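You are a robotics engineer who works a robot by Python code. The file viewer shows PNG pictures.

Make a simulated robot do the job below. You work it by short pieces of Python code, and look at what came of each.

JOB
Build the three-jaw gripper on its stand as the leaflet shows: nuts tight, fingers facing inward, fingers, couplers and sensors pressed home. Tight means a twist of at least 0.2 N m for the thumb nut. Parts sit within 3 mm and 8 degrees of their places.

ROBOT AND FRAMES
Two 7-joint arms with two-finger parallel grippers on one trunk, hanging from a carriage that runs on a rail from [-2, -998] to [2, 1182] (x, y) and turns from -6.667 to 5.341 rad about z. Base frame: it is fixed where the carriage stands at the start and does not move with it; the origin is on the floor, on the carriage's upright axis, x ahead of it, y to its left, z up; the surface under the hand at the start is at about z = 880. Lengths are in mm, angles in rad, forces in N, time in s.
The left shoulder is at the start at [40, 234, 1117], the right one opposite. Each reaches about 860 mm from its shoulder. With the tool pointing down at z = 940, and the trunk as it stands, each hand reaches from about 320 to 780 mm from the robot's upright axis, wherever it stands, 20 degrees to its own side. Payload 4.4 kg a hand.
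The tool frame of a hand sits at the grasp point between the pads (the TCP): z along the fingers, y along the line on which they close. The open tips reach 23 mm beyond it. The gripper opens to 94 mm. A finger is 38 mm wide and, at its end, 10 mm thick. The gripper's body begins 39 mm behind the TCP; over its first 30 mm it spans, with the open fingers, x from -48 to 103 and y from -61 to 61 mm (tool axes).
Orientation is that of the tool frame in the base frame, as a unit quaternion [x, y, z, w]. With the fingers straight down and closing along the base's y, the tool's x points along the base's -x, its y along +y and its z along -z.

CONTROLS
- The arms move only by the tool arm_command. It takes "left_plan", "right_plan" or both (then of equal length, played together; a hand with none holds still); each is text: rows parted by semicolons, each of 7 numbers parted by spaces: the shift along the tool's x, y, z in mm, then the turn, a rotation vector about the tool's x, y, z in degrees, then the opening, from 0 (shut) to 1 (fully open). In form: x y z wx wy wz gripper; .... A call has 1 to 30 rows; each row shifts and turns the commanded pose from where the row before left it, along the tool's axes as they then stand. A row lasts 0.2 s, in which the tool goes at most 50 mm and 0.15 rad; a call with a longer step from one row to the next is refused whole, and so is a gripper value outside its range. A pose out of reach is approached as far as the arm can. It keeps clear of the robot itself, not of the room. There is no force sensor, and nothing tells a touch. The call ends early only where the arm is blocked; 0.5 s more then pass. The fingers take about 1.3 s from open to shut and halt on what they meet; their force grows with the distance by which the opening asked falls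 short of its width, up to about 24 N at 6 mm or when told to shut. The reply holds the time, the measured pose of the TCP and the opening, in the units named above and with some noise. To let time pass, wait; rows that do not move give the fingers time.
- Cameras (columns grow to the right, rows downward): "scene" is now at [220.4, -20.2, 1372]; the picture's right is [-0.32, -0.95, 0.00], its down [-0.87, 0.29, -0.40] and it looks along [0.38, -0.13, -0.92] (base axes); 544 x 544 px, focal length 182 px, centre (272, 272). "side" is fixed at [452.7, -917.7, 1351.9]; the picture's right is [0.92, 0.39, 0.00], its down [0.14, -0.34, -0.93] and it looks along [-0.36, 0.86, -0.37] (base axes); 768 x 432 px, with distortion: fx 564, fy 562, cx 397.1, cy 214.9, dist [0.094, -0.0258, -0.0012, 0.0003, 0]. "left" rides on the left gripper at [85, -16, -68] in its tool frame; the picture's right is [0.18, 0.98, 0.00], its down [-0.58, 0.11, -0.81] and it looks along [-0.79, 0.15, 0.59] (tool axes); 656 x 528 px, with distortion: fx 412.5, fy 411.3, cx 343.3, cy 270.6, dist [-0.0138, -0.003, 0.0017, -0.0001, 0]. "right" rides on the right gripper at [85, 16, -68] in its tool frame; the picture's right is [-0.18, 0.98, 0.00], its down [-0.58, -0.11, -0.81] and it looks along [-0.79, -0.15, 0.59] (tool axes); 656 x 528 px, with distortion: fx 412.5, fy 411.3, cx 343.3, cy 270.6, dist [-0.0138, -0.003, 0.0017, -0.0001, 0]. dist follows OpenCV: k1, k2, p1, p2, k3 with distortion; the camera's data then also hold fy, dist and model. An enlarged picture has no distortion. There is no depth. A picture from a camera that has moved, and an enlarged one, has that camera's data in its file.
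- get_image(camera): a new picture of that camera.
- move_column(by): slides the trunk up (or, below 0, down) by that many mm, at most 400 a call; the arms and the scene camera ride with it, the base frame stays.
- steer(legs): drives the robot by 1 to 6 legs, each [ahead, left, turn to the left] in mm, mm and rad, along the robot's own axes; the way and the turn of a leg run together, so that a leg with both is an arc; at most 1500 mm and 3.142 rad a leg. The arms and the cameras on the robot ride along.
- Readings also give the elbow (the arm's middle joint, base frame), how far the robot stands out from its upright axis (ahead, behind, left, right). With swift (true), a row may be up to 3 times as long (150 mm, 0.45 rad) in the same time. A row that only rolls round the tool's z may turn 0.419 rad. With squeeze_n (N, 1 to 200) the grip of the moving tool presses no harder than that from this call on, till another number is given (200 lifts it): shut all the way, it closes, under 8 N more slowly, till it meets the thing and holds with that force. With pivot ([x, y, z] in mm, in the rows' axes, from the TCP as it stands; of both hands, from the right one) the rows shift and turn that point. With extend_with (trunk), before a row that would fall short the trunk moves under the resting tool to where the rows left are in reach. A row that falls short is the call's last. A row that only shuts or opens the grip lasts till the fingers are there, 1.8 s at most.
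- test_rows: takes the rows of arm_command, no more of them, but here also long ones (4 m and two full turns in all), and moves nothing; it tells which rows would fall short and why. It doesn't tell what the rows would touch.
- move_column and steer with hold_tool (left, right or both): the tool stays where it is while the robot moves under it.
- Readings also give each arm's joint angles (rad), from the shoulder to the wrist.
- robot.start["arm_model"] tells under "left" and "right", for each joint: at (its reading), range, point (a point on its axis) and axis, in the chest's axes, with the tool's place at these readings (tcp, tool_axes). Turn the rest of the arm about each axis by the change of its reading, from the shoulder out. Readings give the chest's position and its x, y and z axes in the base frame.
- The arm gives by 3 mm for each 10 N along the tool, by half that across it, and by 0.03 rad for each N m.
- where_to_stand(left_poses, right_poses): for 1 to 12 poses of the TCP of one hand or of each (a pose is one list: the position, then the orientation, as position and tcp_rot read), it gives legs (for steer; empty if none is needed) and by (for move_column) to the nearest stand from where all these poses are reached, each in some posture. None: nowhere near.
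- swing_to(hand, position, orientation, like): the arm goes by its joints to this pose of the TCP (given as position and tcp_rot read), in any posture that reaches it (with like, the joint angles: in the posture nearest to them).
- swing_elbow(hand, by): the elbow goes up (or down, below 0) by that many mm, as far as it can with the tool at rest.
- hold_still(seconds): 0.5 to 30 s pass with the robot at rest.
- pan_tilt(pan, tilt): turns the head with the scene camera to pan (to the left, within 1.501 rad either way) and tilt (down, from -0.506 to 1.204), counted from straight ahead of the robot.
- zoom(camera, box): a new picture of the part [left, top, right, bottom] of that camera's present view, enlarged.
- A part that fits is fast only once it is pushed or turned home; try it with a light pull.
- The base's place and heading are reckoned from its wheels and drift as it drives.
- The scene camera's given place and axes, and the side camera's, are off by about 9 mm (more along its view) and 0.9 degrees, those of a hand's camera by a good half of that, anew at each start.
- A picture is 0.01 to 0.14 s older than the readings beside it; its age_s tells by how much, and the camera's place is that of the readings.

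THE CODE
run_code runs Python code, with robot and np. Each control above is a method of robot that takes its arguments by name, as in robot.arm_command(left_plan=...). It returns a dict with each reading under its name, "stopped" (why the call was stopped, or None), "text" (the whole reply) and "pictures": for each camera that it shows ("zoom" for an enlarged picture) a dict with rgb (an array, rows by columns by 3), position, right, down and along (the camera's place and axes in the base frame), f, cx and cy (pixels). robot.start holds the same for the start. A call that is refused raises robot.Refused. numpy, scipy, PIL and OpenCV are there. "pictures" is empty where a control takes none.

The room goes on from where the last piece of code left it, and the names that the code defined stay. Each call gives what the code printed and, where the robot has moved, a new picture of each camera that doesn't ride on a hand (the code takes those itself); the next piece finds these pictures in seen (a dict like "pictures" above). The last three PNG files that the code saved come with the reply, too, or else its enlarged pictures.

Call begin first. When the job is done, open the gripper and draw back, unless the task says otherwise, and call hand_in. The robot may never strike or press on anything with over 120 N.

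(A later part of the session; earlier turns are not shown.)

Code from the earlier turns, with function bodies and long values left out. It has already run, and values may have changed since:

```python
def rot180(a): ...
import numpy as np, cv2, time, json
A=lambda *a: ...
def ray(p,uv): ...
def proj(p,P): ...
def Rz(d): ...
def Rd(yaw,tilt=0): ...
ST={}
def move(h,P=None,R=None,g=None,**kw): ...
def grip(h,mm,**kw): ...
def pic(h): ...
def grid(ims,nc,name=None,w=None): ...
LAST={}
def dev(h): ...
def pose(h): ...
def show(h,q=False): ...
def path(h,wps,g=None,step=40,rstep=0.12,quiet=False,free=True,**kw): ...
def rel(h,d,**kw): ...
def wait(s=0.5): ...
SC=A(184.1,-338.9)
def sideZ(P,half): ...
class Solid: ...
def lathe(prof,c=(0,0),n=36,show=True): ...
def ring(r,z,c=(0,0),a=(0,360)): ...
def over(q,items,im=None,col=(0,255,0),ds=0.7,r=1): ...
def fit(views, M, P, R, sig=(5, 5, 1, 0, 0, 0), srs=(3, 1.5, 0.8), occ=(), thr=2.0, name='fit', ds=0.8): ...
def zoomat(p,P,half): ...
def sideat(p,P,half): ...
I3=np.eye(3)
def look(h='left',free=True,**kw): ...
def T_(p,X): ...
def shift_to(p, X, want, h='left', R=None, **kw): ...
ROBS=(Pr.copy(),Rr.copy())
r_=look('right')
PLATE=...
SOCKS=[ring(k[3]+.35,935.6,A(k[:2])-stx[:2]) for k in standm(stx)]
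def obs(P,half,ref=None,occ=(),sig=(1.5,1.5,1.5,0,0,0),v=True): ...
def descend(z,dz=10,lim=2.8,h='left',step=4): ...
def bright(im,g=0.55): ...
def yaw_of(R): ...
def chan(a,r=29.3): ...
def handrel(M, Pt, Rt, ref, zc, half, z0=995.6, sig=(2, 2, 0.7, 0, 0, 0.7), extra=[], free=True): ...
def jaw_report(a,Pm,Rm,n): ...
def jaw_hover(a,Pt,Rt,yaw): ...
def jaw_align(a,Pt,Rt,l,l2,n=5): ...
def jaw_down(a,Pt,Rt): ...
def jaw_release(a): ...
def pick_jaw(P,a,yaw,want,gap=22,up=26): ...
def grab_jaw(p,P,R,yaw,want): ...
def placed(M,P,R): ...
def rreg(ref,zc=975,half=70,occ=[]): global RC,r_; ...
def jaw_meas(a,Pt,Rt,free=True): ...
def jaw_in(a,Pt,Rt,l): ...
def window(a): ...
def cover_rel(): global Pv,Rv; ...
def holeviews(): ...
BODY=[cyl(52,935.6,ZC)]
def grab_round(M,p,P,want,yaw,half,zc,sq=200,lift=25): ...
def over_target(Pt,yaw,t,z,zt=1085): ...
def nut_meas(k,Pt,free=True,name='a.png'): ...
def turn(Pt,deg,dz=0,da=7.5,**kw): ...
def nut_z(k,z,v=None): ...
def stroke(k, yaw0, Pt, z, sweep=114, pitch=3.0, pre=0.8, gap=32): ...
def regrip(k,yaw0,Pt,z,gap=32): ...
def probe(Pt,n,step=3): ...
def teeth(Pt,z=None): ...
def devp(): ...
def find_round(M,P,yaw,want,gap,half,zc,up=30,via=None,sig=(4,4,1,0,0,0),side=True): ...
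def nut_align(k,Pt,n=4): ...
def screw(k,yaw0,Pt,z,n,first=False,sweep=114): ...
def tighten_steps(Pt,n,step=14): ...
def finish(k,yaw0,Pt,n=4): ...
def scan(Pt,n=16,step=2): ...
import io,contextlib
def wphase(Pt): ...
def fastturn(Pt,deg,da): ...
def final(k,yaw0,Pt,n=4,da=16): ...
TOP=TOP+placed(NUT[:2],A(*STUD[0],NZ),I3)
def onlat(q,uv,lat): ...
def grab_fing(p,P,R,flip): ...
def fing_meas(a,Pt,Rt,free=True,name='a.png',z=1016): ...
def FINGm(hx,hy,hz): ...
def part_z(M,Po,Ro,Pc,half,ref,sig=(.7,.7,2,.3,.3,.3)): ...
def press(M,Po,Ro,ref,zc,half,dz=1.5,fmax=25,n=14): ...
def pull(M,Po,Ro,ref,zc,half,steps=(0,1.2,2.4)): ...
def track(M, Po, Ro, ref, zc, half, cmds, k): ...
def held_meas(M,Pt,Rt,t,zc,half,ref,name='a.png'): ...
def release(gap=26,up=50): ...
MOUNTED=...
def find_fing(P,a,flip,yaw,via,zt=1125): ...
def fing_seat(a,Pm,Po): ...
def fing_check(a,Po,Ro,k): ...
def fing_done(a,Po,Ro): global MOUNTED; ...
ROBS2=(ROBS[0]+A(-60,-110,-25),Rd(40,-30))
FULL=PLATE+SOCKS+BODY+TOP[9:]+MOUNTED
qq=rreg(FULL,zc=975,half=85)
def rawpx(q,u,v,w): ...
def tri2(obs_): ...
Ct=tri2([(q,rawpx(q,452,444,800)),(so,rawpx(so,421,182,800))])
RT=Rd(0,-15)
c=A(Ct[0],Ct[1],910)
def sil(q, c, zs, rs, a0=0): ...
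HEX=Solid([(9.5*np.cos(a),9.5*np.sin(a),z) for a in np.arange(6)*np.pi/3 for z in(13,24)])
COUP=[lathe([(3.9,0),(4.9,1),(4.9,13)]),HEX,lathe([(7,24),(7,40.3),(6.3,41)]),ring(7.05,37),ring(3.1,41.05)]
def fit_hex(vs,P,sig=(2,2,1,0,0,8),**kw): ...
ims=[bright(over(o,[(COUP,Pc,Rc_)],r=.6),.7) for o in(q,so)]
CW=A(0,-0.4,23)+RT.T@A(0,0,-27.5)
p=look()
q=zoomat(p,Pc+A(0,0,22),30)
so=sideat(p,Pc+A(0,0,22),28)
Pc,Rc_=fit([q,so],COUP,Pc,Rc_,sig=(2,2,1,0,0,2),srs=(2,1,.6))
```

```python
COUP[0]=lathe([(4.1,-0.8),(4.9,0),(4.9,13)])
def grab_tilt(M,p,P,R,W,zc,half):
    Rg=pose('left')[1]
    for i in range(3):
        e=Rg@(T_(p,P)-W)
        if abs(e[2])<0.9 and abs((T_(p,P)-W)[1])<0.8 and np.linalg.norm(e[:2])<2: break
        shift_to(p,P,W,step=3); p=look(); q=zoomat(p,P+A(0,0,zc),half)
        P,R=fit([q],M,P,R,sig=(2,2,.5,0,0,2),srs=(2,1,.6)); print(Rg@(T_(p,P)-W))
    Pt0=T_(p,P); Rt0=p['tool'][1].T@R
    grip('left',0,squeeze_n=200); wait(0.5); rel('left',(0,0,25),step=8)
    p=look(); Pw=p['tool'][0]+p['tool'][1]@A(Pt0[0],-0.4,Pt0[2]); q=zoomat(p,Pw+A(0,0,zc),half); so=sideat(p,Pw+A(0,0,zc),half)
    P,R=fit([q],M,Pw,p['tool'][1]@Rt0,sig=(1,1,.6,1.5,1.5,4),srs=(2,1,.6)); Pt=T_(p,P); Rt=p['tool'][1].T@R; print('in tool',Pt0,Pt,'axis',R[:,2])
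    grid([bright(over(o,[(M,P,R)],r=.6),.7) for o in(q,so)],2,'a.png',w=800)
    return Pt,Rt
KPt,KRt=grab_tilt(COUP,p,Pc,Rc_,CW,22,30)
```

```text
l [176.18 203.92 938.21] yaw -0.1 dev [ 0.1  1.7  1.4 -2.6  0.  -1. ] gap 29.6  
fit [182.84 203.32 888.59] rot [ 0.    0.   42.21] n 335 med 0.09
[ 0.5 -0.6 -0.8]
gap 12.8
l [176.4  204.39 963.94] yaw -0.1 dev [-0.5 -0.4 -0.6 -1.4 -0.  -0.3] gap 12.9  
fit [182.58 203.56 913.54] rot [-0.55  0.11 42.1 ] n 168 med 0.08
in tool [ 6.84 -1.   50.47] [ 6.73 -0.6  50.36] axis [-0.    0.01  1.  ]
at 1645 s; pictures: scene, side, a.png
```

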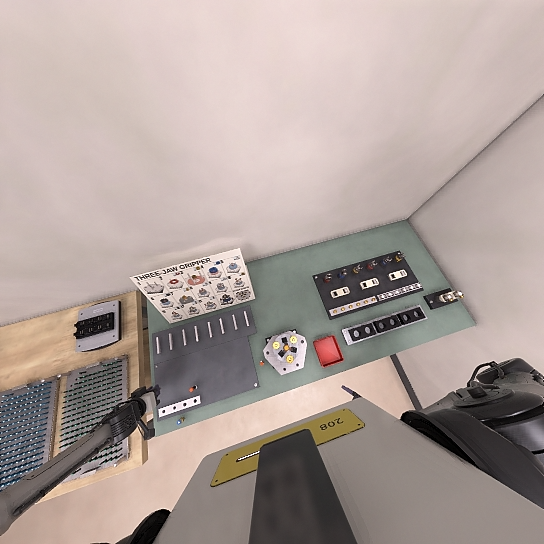

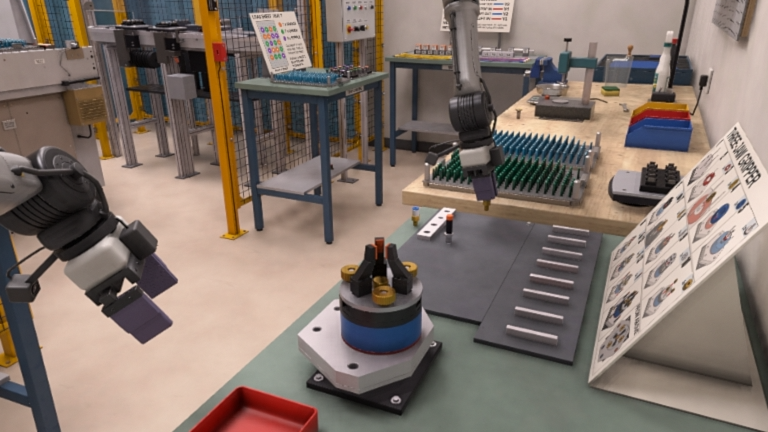

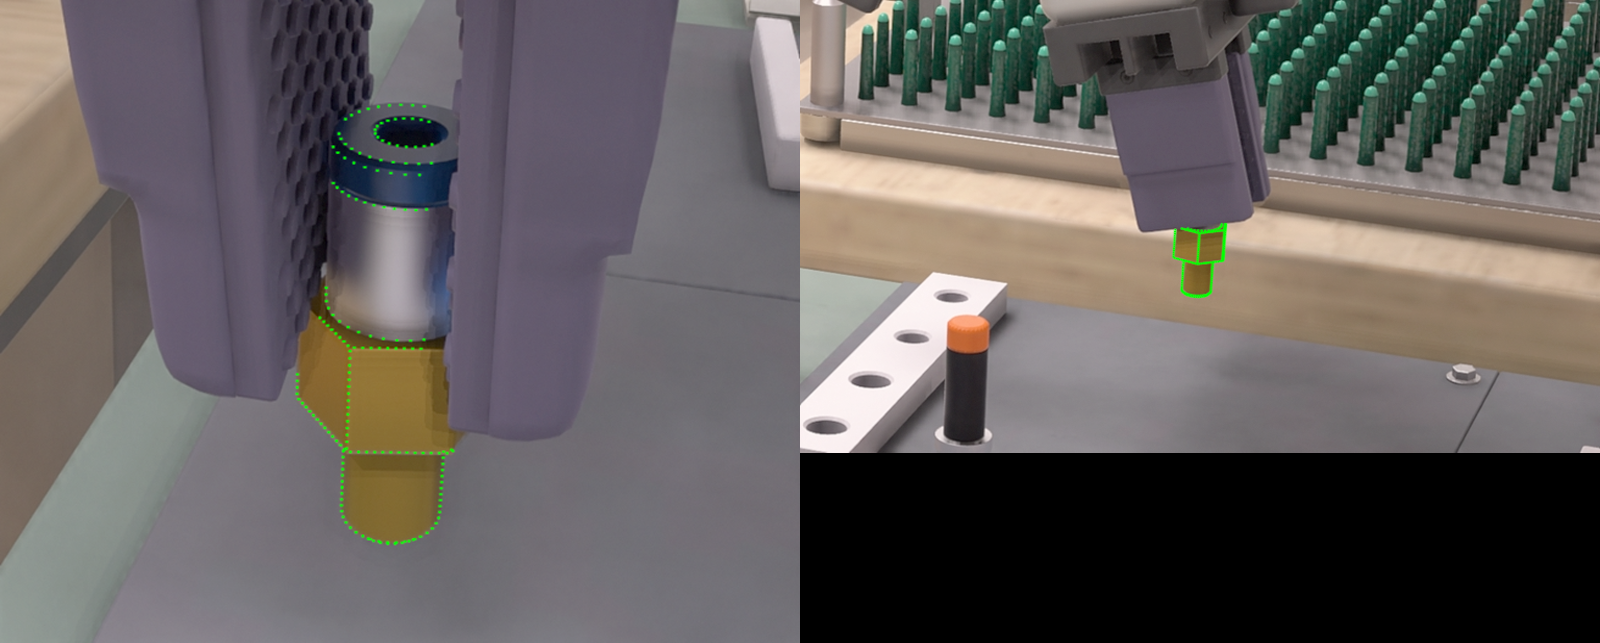

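```python
print([( (m.a.min(0)+m.a.max(0))/2+A(*SC,0),(m.a.max(0)-m.a.min(0))[0]/2) for m in SOCKS])
SK={}
for m in SOCKS:
    c=(m.a.min(0)+m.a.max(0))/2+A(*SC,0); SK[('F' if c[0]<150 else '')+('L' if c[1]>SC[1] else 'R')]=c[:2]
print(SK)
PREF=PLATE+SOCKS+BODY; INS=[]
def plug_meas(M,key,Pt,Rt,free=True,name='a.png',z=945,cams=(0,1)):
    t=SK[key]; ref=PREF+INS
    Pm,Rm,qc,q=handrel(M,Pt,Rt,ref,(*t,z),36,z0=936,free=free)
    O2=obs((*t,z),26,ref,[(M,Pm,Rm)],v=False); O2=[O2[i] for i in cams]
    Po,Ro=fit([qc]+O2,M,Pm,Rm,sig=(2,2,1.2,.7,.7,2),srs=(2,1,.6),occ=[(ref,A(*SC,0),I3)],name=None)
    print('hand offset',Pm[:2]-t,'z %.1f'%Pm[2],' all views',Po[:2]-t,'z %.1f'%Po[2],'axis',Ro[:2,2].round(3))
    grid([bright(over(o,[(M,Po,Ro),(SOCKS+PLATE,(*SC,0),I3)],r=.5),.8) for o in [qc]+O2],3,name,w=620)
    return Pm,Po,Ro
Rg=Rd(10,-15); t=SK['FR']; Pg=A(*t,942.5)-Rg@KPt
path('left',[((176,204,1040),None),((110,-120,1080),Rd(0,-15)),((70,-270,1080),None),((Pg[0]-15,Pg[1],1080),Rg),((Pg[0],Pg[1],1030),None,15)],step=35); look()
move('left',Pg,Rg,step=10); look(); show('left',True)
Pm,Po,Ro=plug_meas(COUP,'FR',KPt,KRt)
```

```text
[(array([ 184.42, -261.26,  935.6 ]), np.float64(6.563558409588954)), (array([ 183.78, -416.54,  935.6 ]), np.float64(6.563558409588954)), (array([ 105.67, -366.46,  935.6 ]), np.float64(5.719892318473072)), (array([ 105.9, -310.7,  935.6]), np.float64(5.719892318473072))]
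{'L': array([ 184.42, -261.26]), 'R': array([ 183.78, -416.54]), 'FR': array([ 105.67, -366.46]), 'FL': array([ 105.9, -310.7])}
l [  99.13 -367.   1030.  ] yaw 10.0 dev [ 2.6  0.7 -1.1  0.6 -0.1  5.4] gap 12.9  
l [  99.13 -367.    992.89] yaw 10.0 dev [-0.4 -1.7 -1.2  0.6 -0.1  5.4] gap 12.9  
l [  99.11 -368.05  992.78] yaw 10.1 dev [-0.  -0.7 -0.1 -0.5 -0.2  3.1] gap 12.9 [-0.06  0.07 -1.45  1.69 -0.31 -1.63  1.61] 
hand offset [ 1.17 -0.53] z 942.3  all views [ 0.41 -0.92] z 942.8 axis [-0.01  0.01]
at 1653 s; pictures: scene, side, a.png
```

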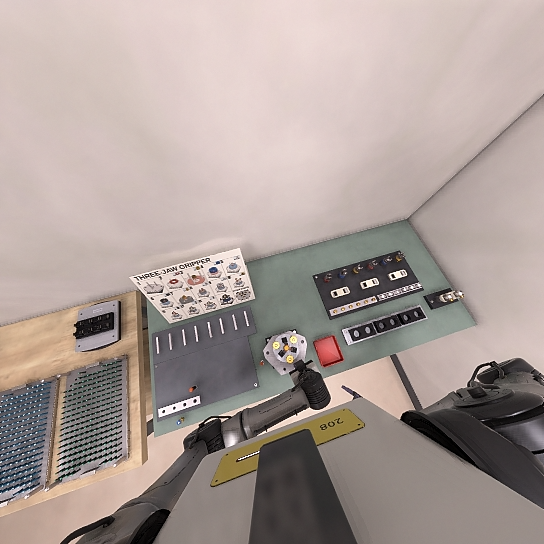

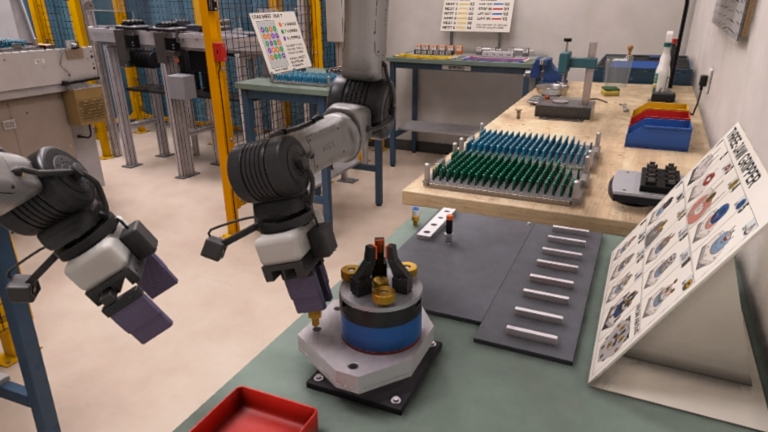

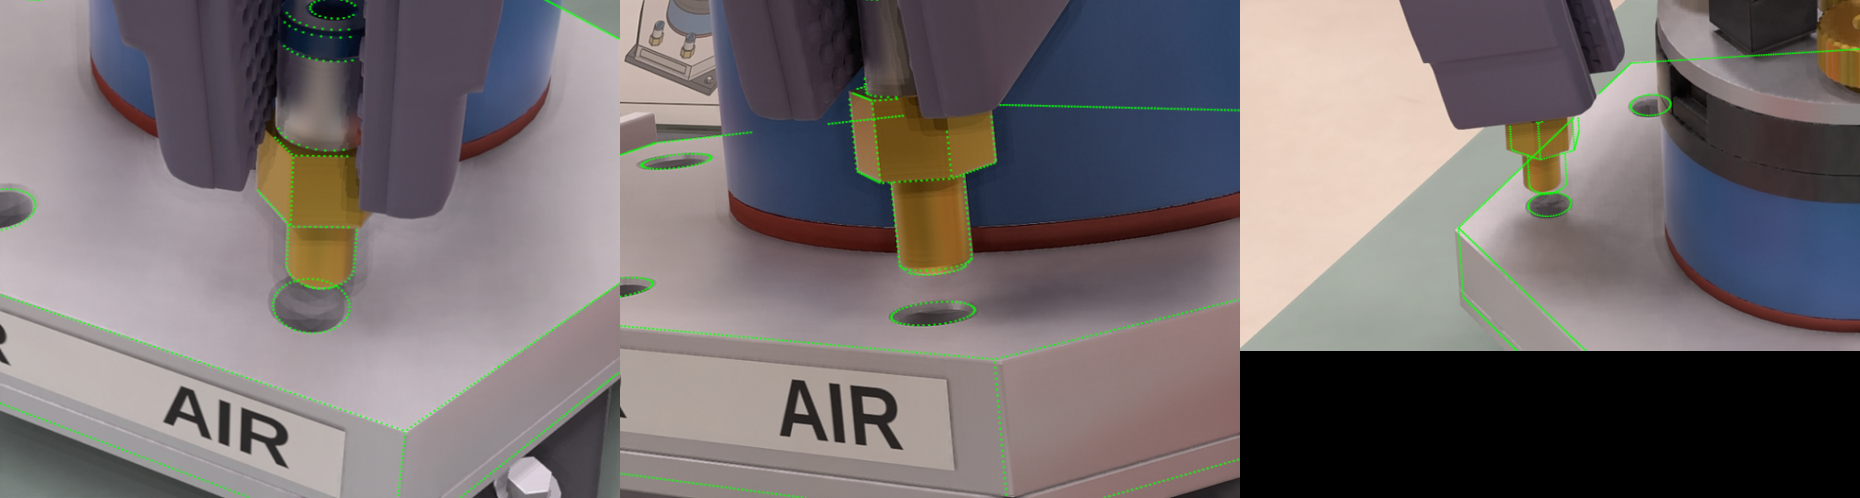

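```python
def fitq(vs,M,P,R,**kw):
    with contextlib.redirect_stdout(io.StringIO()) as f: Pq,Rq=fit(vs,M,P,R,name='f',**kw)
    s=f.getvalue().split(); return Pq,Rq,int(s[s.index('n')+1]),float(s[-1])
def plug_meas(M,key,Pt,Rt,free=True,name='a.png',z=945,cams=(0,1),usehand=False):
    t=SK[key]; ref=PREF+INS
    Pm,Rm,qc,q=handrel(M,Pt,Rt,ref,(*t,z),36,z0=936,free=free)
    O2=obs((*t,z),26,ref,[(M,Pm,Rm)],v=False); O2=[O2[i] for i in cams]; vs=O2+([qc] if usehand else [])
    v=Pm-qc['position']; v/=np.linalg.norm(v); res=[]
    for s in(0,-1.6,1.6):
        Po,Ro,n,m=fitq(vs,M,Pm+s*v,Rm,sig=(2,2,1.5,.7,.7,2),srs=(2,1,.6),occ=[(ref,A(*SC,0),I3)]); res.append((n/(m+.1),Po,Ro,n,m))
    _,Po,Ro,n,m=max(res,key=lambda r:r[0])
    print('hand offset',Pm[:2]-t,'z %.1f'%Pm[2],' outside',Po[:2]-t,'z %.1f'%Po[2],'axis',Ro[:2,2].round(3),n,m)
    grid([bright(over(o,[(M,Po,Ro),(SOCKS,(*SC,0),I3)],r=.5),.8) for o in [qc]+O2],3,name,w=620)
    return Pm,Po,Ro
Pm,Po,Ro=plug_meas(COUP,'FR',KPt,KRt)
```

```text
hand offset [ 1.15 -0.59] z 942.3  outside [-0.8  -1.78] z 943.2 axis [-0.01  0.01] 273 0.05
at 1654 s; pictures: scene, side, a.png
```

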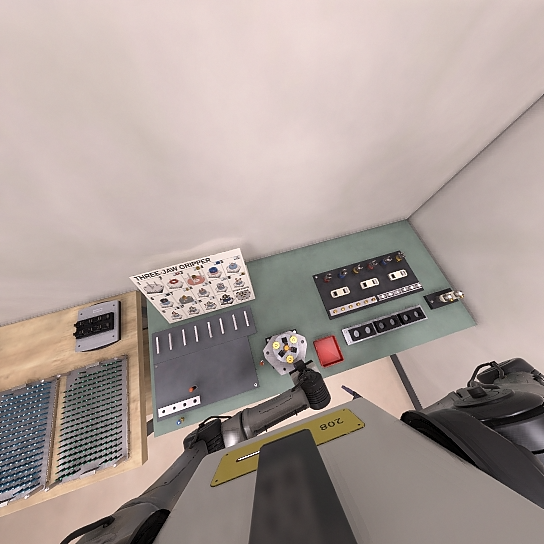

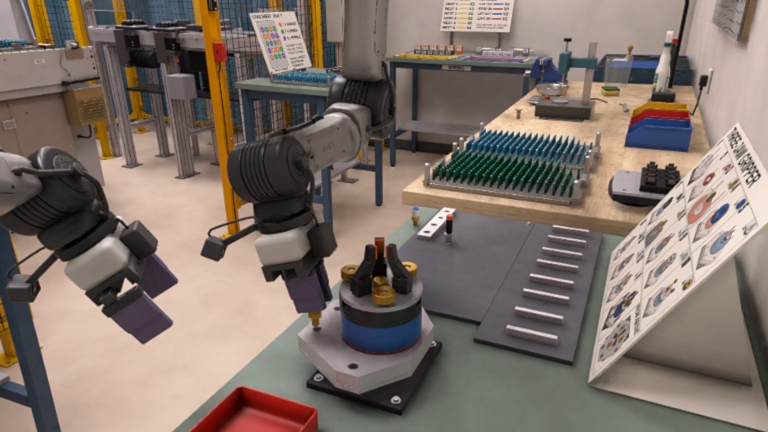

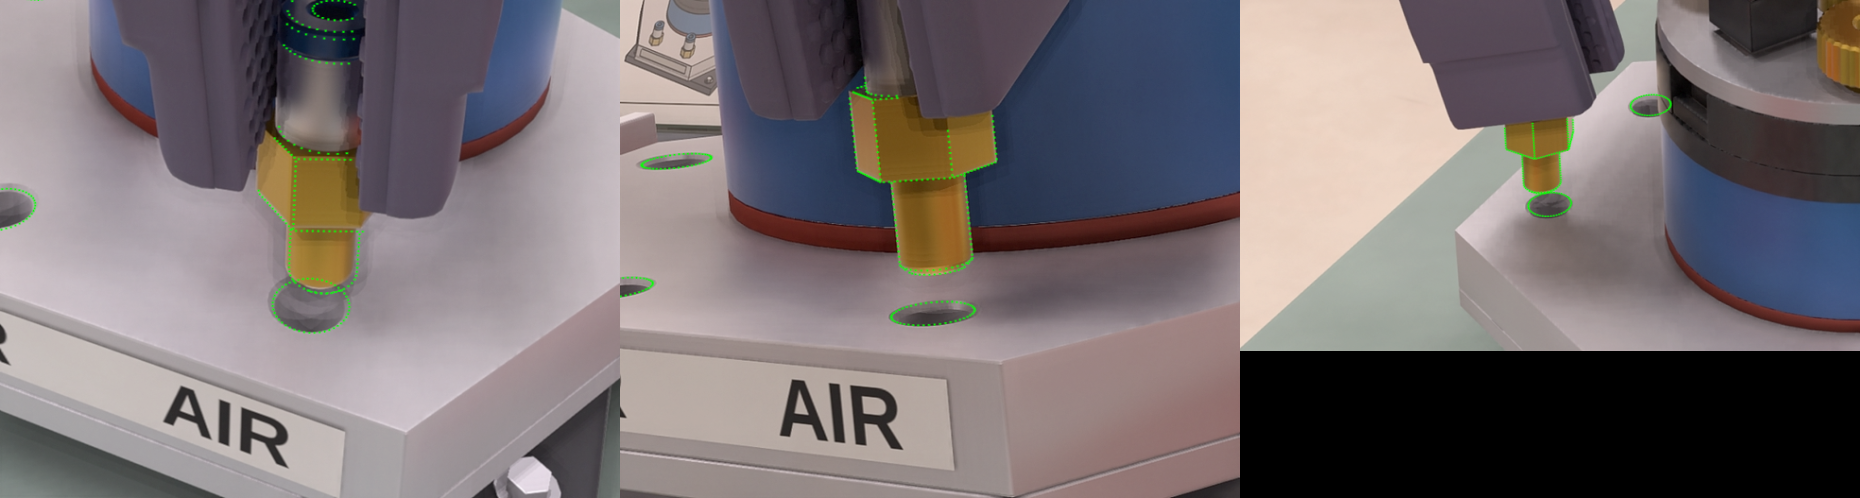

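```python
KPt=KPt+pose('left')[1].T@(Po-Pm)*0.85; print(KPt)
def plug_align(M,key,Pt,Rt,Pm,Po,zlow,n=6,tol=0.55,**kw):
    t=SK[key]; Ro=None
    for i in range(n):
        e=0.7*Po[:2]+0.3*Pm[:2]-t if i else Po[:2]-t
        if np.linalg.norm(e)<tol and i and Po[2]<zlow+1.5: return True,Po,Ro
        assert np.linalg.norm(e)<5
        rel('left',(*(-0.75*e),min(0,zlow-Po[2])),quiet=True,step=3); Pm,Po,Ro=plug_meas(M,key,Pt,Rt,name='b.png',**kw)
    return np.linalg.norm(Po[:2]-t)<0.9,Po,Ro
ok,Po,Ro=plug_align(COUP,'FR',KPt,KRt,Pm,Po,939.3)
if ok:
    k=pose('left')[0][2]-Po[2]; print('k',k,-(pose('left')[1]@KPt)[2])
    ok=descend(930+k,dz=2,step=2,lim=2.3)
    Pm,Po,Ro=plug_meas(COUP,'FR',KPt,KRt,free=False)
```

```text
[ 8.28 -1.3  49.15]
hand offset [-0.91  0.57] z 939.1  outside [-1.26  0.38] z 939.1 axis [-0.    0.01] 282 0.05
hand offset [-0.09  0.31] z 939.1  outside [-0.22  0.09] z 939.0 axis [-0.    0.01] 314 0.05
k 50.22086304452614 49.621631445195455
down at 980.2 [-0.5  0.3  0.2  2.9  0.1  0.7]
hand offset [0.09 0.13] z 930.3  outside [-0.2   0.27] z 930.2 axis [-0.    0.01] 208 0.05
at 1659 s; pictures: scene, side, b.png, a.png
```

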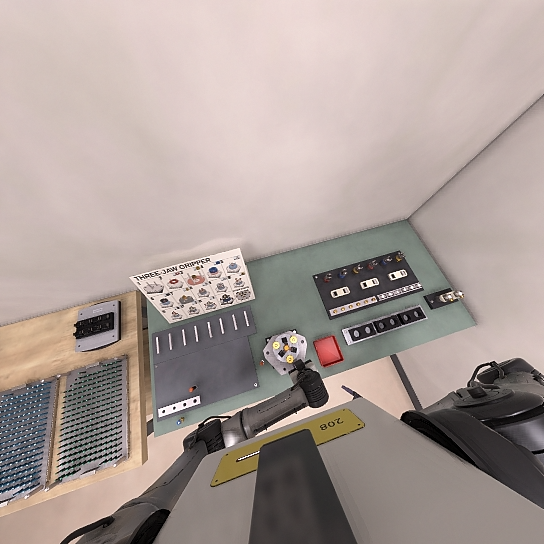

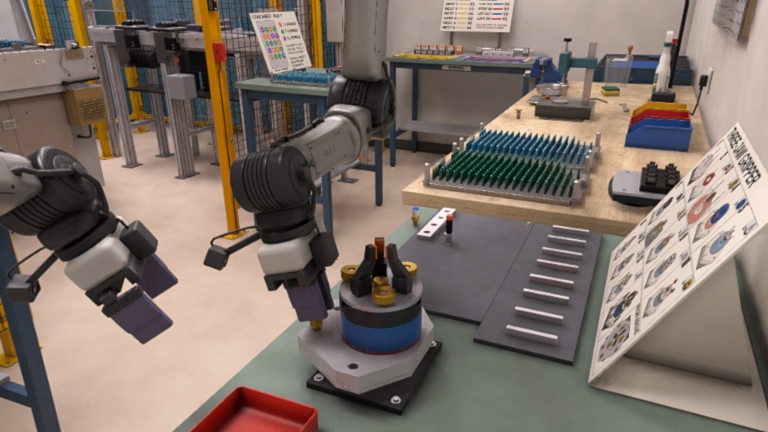

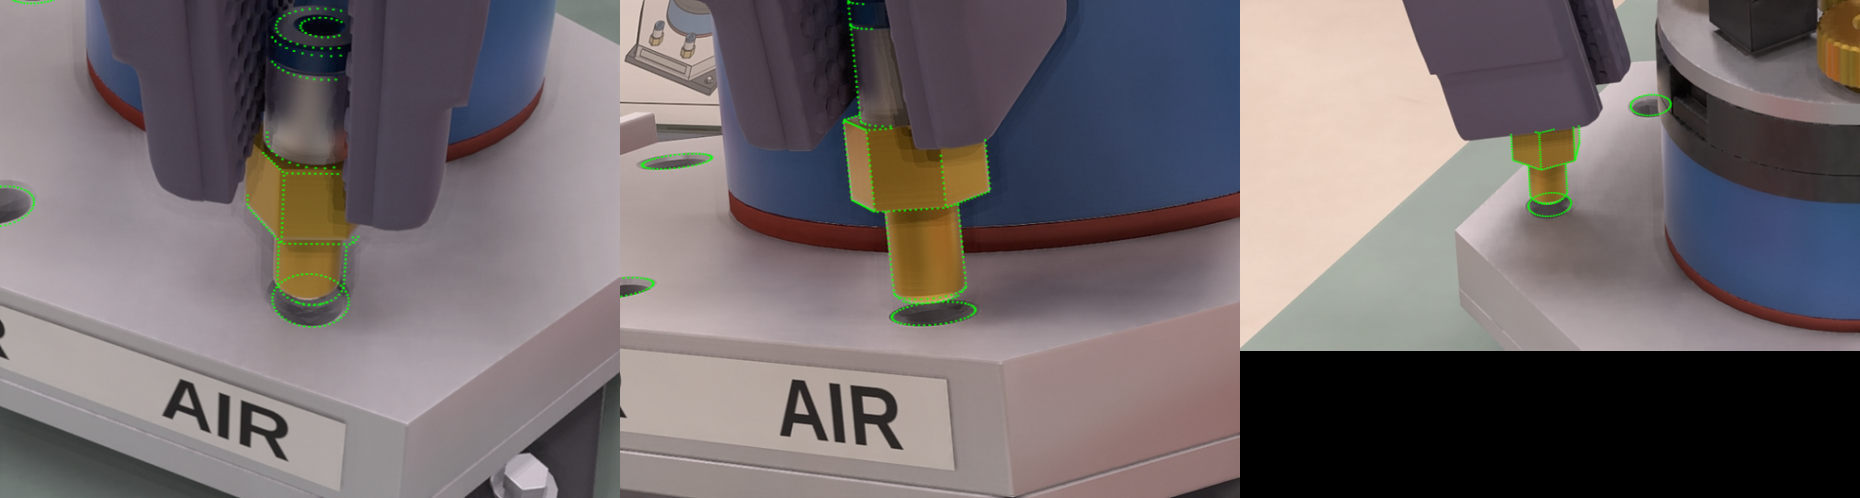

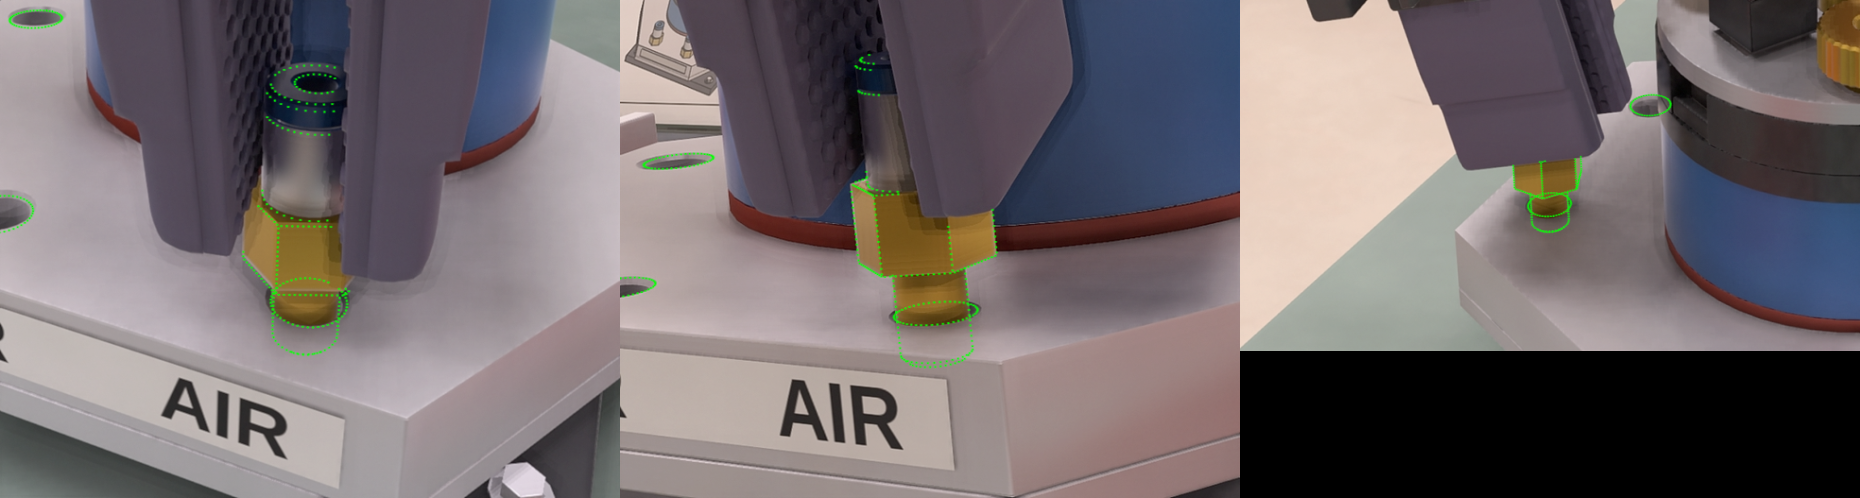

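```python
k=49.9
Po,Ro=track(COUP[1:],Po,Ro,PREF,942,24,[z+k for z in(927,925,924,923,922,921,920,919,918,917)],k)
```

```text
cmd 976.9 tcp 976.7 part [ 105.53 -366.26  926.3 ] give -0.7 by readings -0.2 [ 0.  -0.1  0.   0.2  0.5]
cmd 974.9 tcp 974.3 part [ 105.55 -366.34  924.23] give -0.8 by readings -0.6 [-0.3 -0.3  1.4  0.6 -0.3]
cmd 973.9 tcp 974.0 part [ 105.55 -366.64  922.99] give -1.0 by readings 0.1 [-0.1 -0.4  1.6  2.5  1.4]
cmd 972.9 tcp 974.0 part [ 105.54 -366.66  923.  ] give -0.0 by readings 1.1 [-0.1 -0.5  1.3  2.6  1.4]
cmd 971.9 tcp 974.0 part [ 105.53 -366.64  922.99] give 1.0 by readings 2.1 [-0.1 -0.4  1.1  2.4  1.6]
cmd 970.9 tcp 974.0 part [ 105.58 -366.72  922.98] give 2.0 by readings 3.1 [-0.1 -0.4  0.9  1.4  2.5]
cmd 969.9 tcp 974.0 part [ 105.58 -366.73  923.01] give 3.0 by readings 4.1 [-0.1 -0.4  0.   1.4  2.4]
cmd 968.9 tcp 974.0 part [ 105.56 -366.73  922.99] give 4.0 by readings 5.1 [-0.2 -0.5 -0.3  0.7  2.4]
cmd 967.9 tcp 973.9 part [ 105.55 -366.7   923.03] give 5.0 by readings 6.0 [-0.1 -0.5 -0.5  0.3  2.5]
cmd 966.9 tcp 973.8 part [ 105.61 -366.83  922.98] give 6.0 by readings 6.9 [ 0.1 -0.6 -1.4 -2.7  1.1]
at 1669 s; pictures: scene, side, a.png
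```

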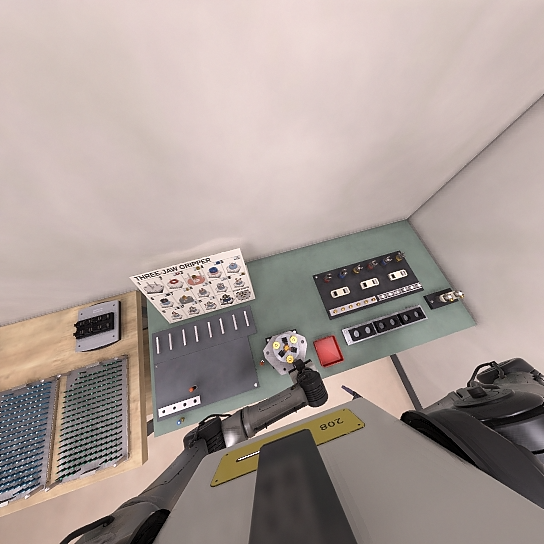

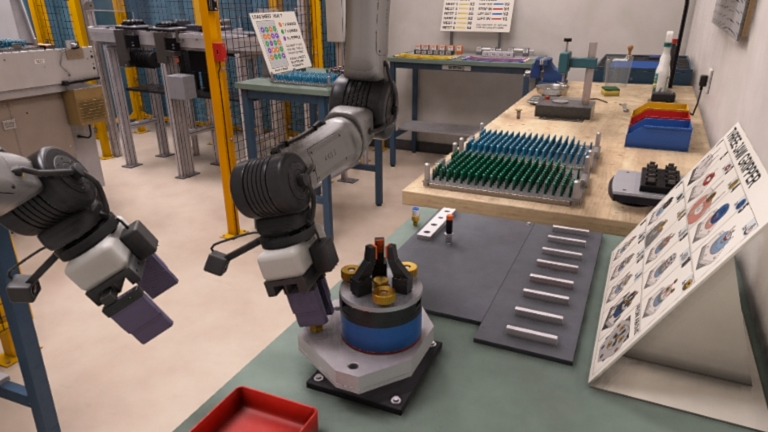

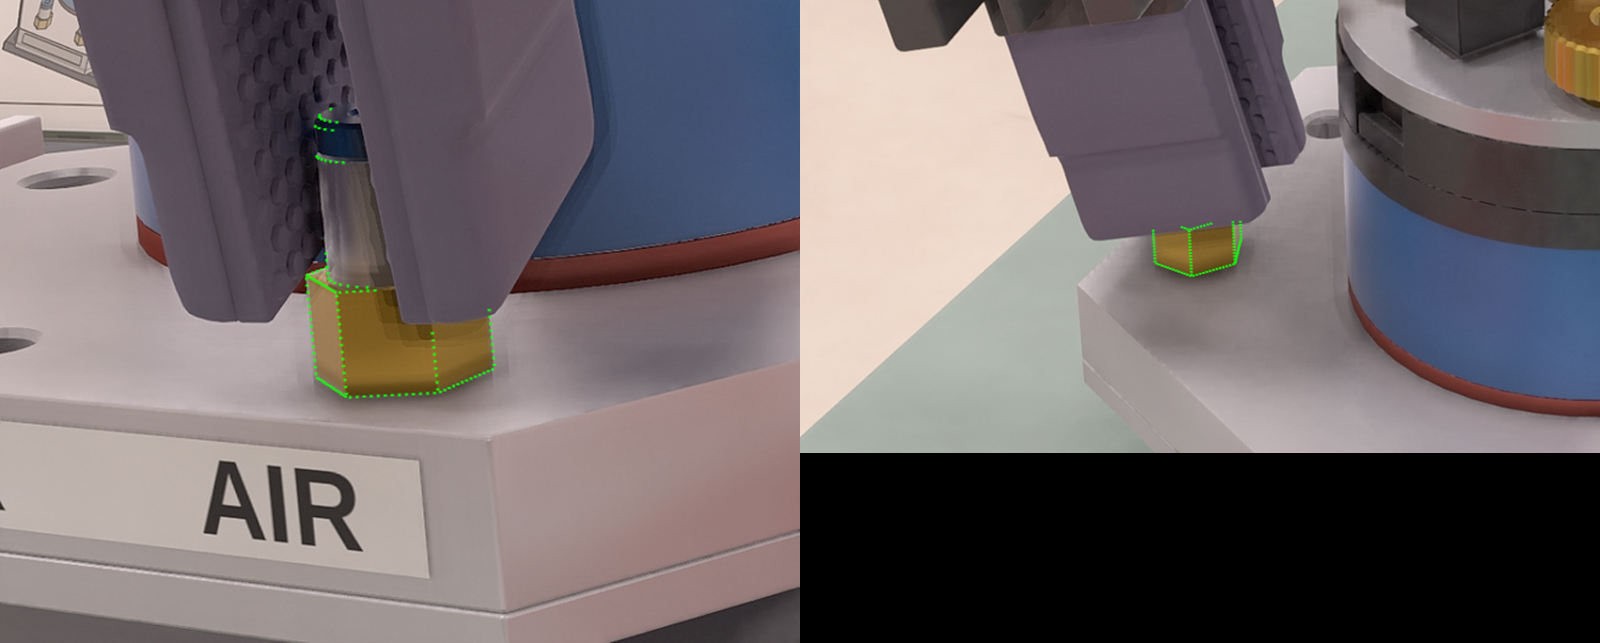

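```python
Po,Ro=track(COUP[1:],Po,Ro,PREF,942,24,[972.8],50.8)
def slide_test(M,Po,Ro,ref,zc,half,sq=2.5,up=5):
    grip('left',0,squeeze_n=sq); wait(1.0); g0=ST['left_finger_gap']; z0=Po[2]
    rel('left',(0,0,up),step=1,free=False,quiet=True); wait(0.5); LAST['left']=(ST['time'],pic('left'))
    O2=obs((*Po[:2],zc),half,ref,[(M,Po,Ro)],v=False); res=[]
    for dz in(0,up/2,up):
        P,R,n,m=fitq(O2,M,Po+A(0,0,dz),Ro,sig=(.7,.7,2,.3,.3,1),occ=[(ref,A(*SC,0),I3)],srs=(1.6,1,.6)); res.append((n/(m+.1),P,R,n,m))
    _,P,R,n,m=max(res,key=lambda r:r[0]); print('gap',g0,ST['left_finger_gap'],'part rose by %.2f'%(P[2]-z0),P,n,m,dev('left').round(1))
    grid([bright(over(o,[(M,P,R)],r=.5),.7) for o in O2],2,'a.png',w=800); return P,R,P[2]-z0<0.6
Po,Ro,ok=slide_test(COUP[1:],Po,Ro,PREF,942,24)
```

```text
cmd 972.8 tcp 973.6 part [ 105.53 -366.72  923.  ] give 1.0 by readings 0.8 [ 0.3 -1.3 -1.5 -0.2  1.9]
gap 13.2
gap 13.2 13.3 part rose by -0.00 [ 105.55 -366.62  923.  ] 150 0.08 [ 0.4 -1.4 -2.  -0.4 -2.8 -6.9]
at 1674 s; pictures: scene, side, a.png
```

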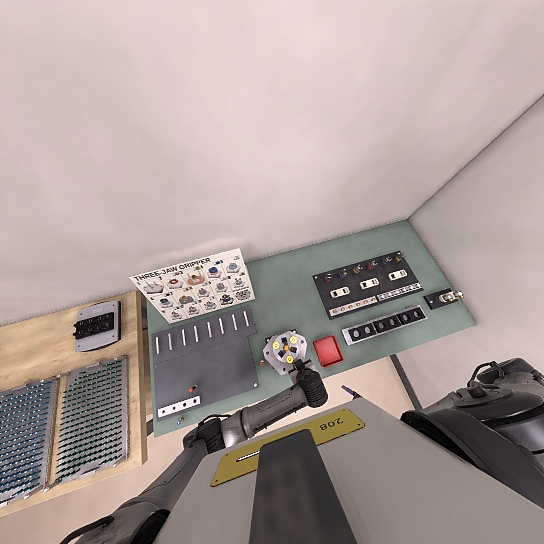

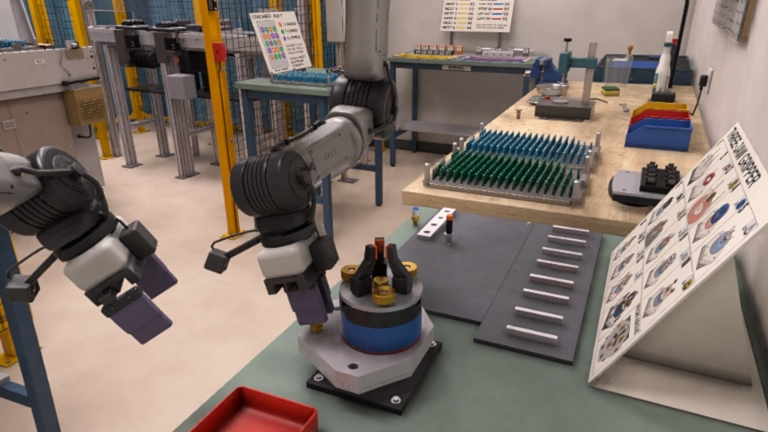

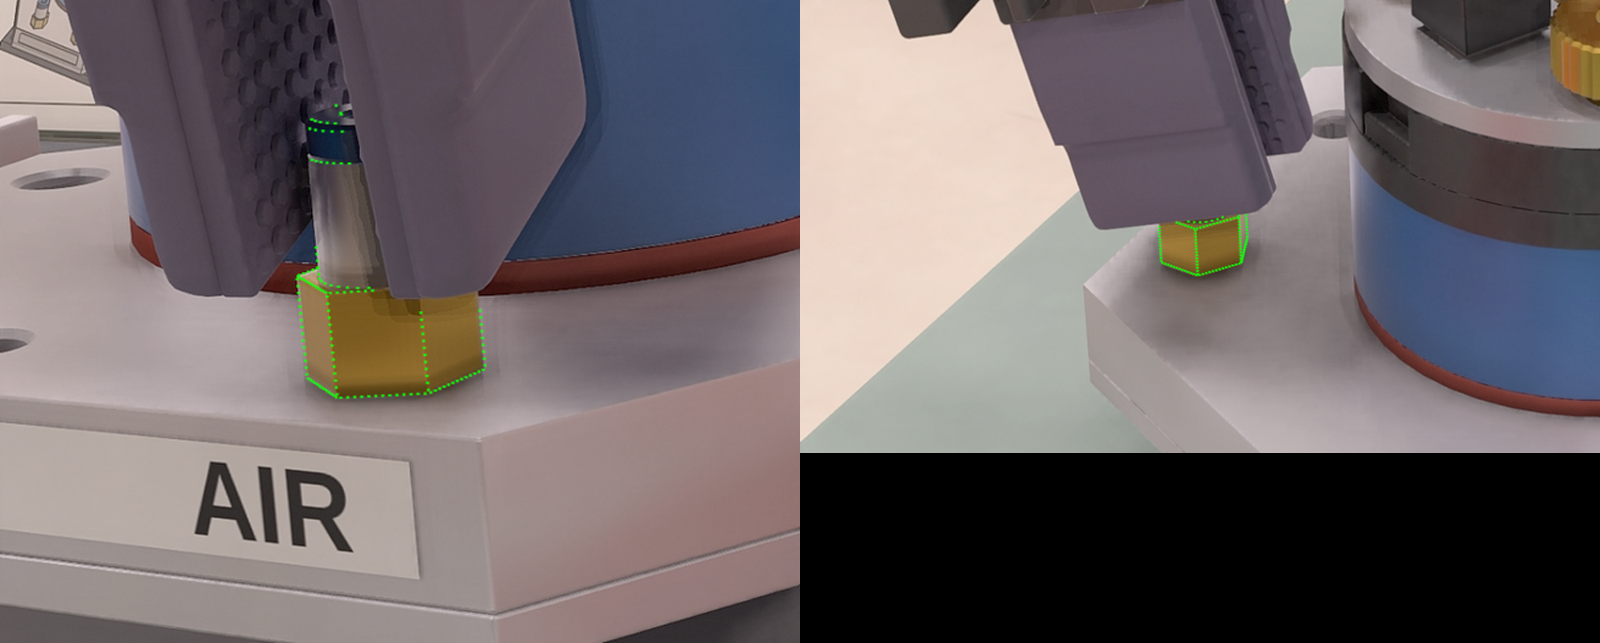

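```python
grip('left',28,squeeze_n=200); wait(0.6); assert ST['left_finger_gap']>24
P=pose('left')[0]
path('left',[(P+A(-3,0,30),None,8),(P+A(-25,0,100),None,20)],free=False)
O2=obs((*Po[:2],945),26,PREF,[(COUP,Po,Ro)],v=False); Pq,Rq=fit(O2,COUP[1:],Po,Ro,sig=(1,1,1,1,1,2),srs=(1.5,1,.6)); CP={'FR':(Pq,Rq)}; INS=placed(COUP[1:],Pq,Rq)
ims=[bright(over(o,[(COUP[1:],Pq,Rq)],r=.5),.8) for o in O2]
RT2=Rd(-60,-15)
path('left',[((70,-250,1080),Rd(-10,-15)),((50,0,1060),Rd(-40,-15)),((33,150,1010),RT2),((33,150,985),None,15)],g=30/94,step=35); show('left',True)
p=look(); q=zoomat(p,A(40,140,900),50); so=sideat(p,A(40,140,900),40)
grid(ims+[rot180(q['rgb']),so['rgb']],2,'a.png',w=800)
```

```text
gap 28.5
l [  75.19 -366.6  1077.8 ] yaw 10.3 dev [-0.5 -0.7  0.4 -4.1 -2.3 -6.4] gap 28.5  
fit [ 105.68 -366.89  922.88] rot [-0.11  0.06 52.47] n 542 med 0.07
l [ 33. 150. 985.] yaw -60.0 dev [ 3.  -0.9  1.4  2.3 -1.1  0.2] gap 30.4  
l [ 33. 150. 985.] yaw -60.0 dev [ 3.  -0.9  1.4  2.3 -1.1  0.2] gap 30.4 [ 0.16  1.38 -1.82  1.9  -0.67 -0.36  1.16]
at 1682 s; pictures: scene, side, a.png
```

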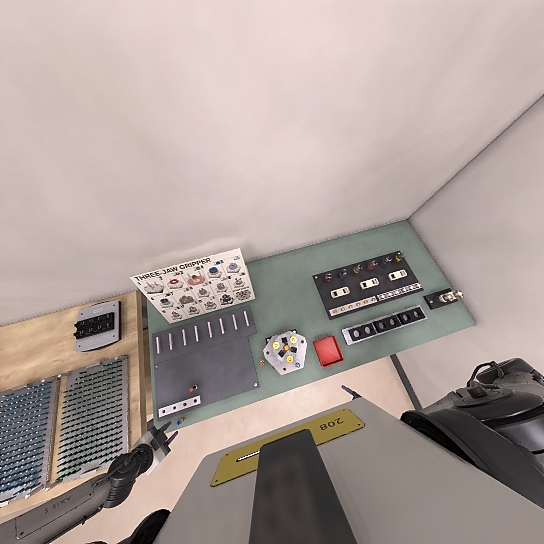

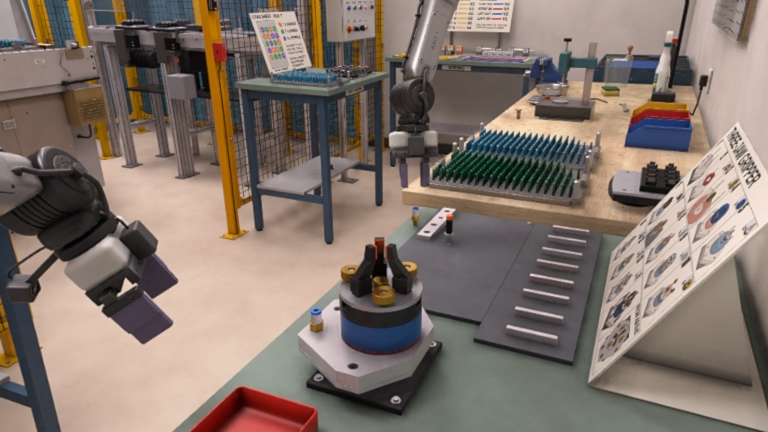

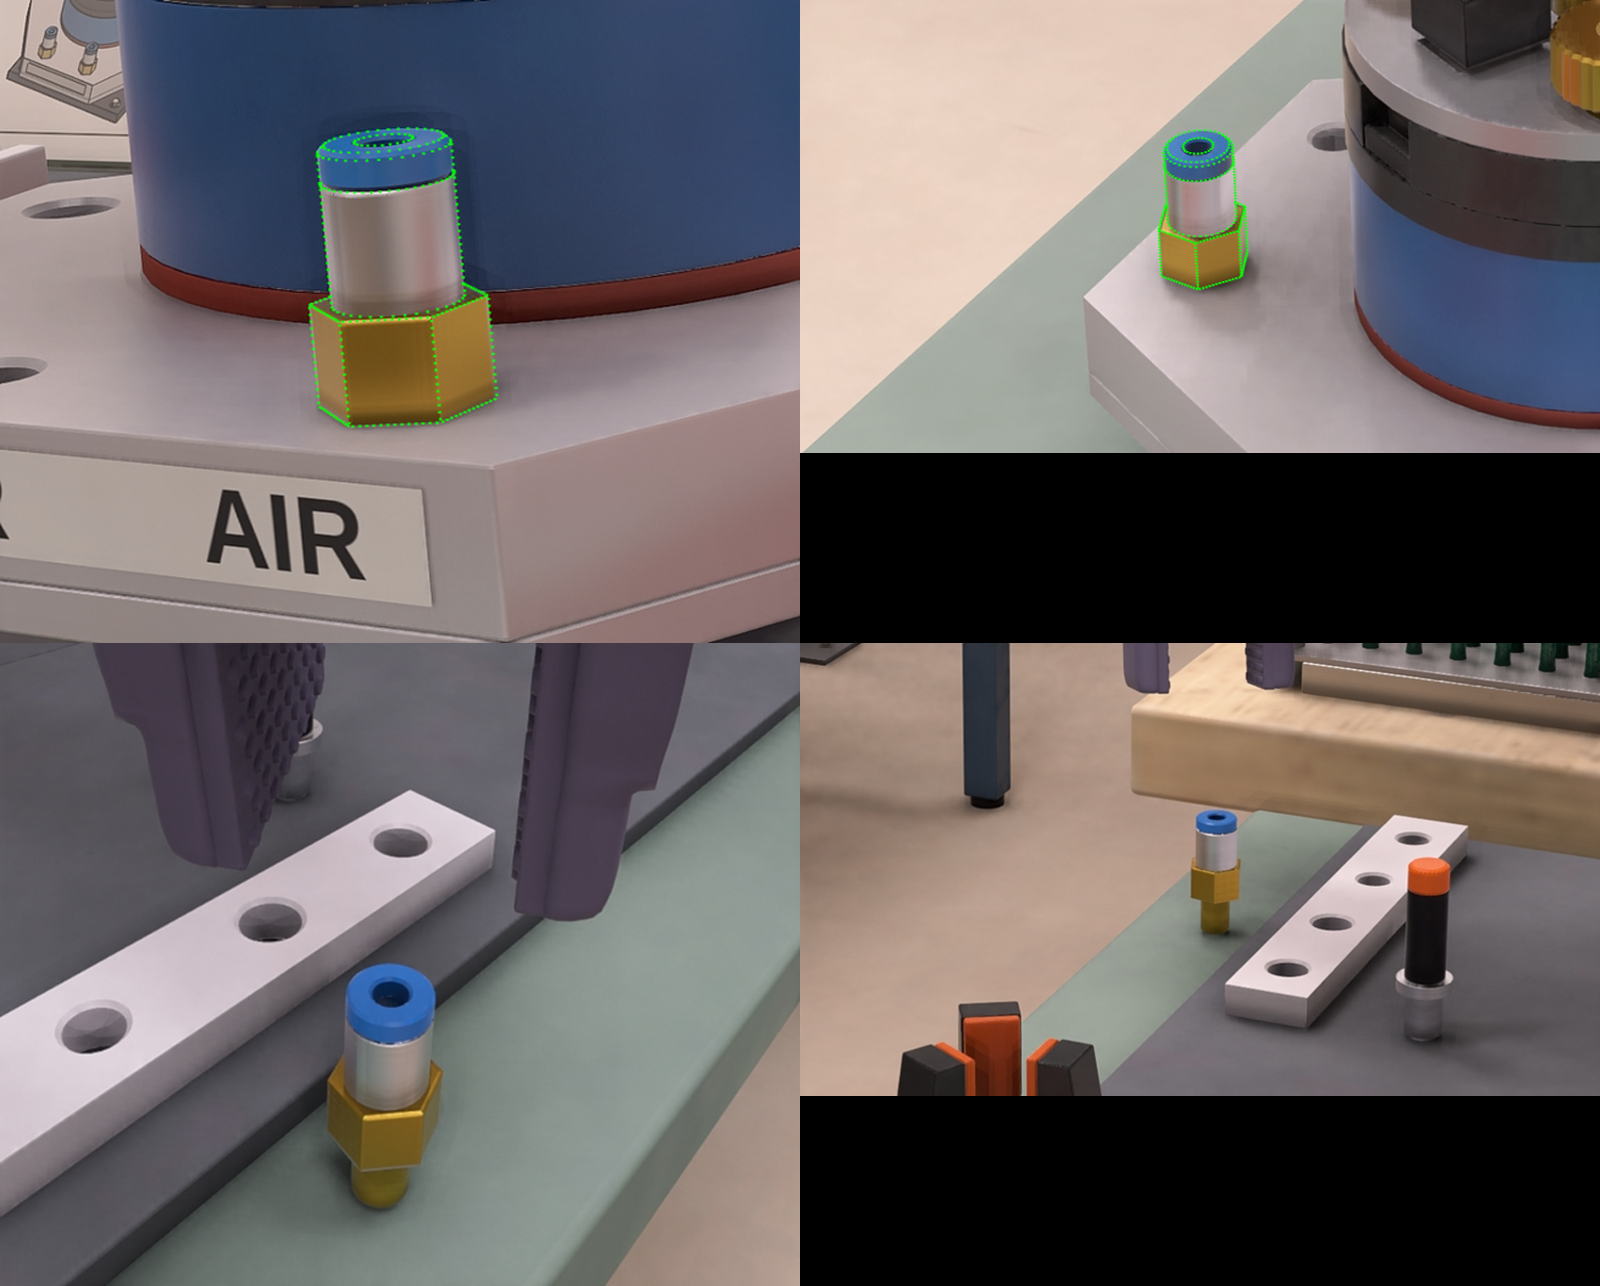

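```python
d=np.ravel(ray(q,rawpx(q,390,350,800)[None])); Ct=q['position']+d*(921.8-q['position'][2])/d[2]; print(Ct)
Pc,Rc_=fit_hex([q],A(Ct[0],Ct[1],880.8),sig=(2,2,.5,0,0,8))
zl=sideZ(A(455,-245,917),30)
s=10; U,Vv=np.meshgrid(np.arange(-195*s,-300*s,-1)/s,np.arange(975*s,880*s,-1)/s)
X=np.stack([468+(940+(Vv-940)*.866-940)*.577,U,940+(Vv-940)*.866],-1); uv=proj(zl,X.reshape(-1,3)).reshape(U.shape+(2,)).astype(np.float32)
im=cv2.remap(zl['rgb'],uv[...,0],uv[...,1],cv2.INTER_CUBIC)
grid([bright(over(q,[(COUP,Pc,Rc_)],r=.5),.8),im],2,'a.png',w=900)
```

```text
[ 45.97 136.54 921.8 ]
coupler [ 46.31 136.17 880.85] 49.50708035132952 (296, 0.11)
at 1682 s; pictures: a.png
```

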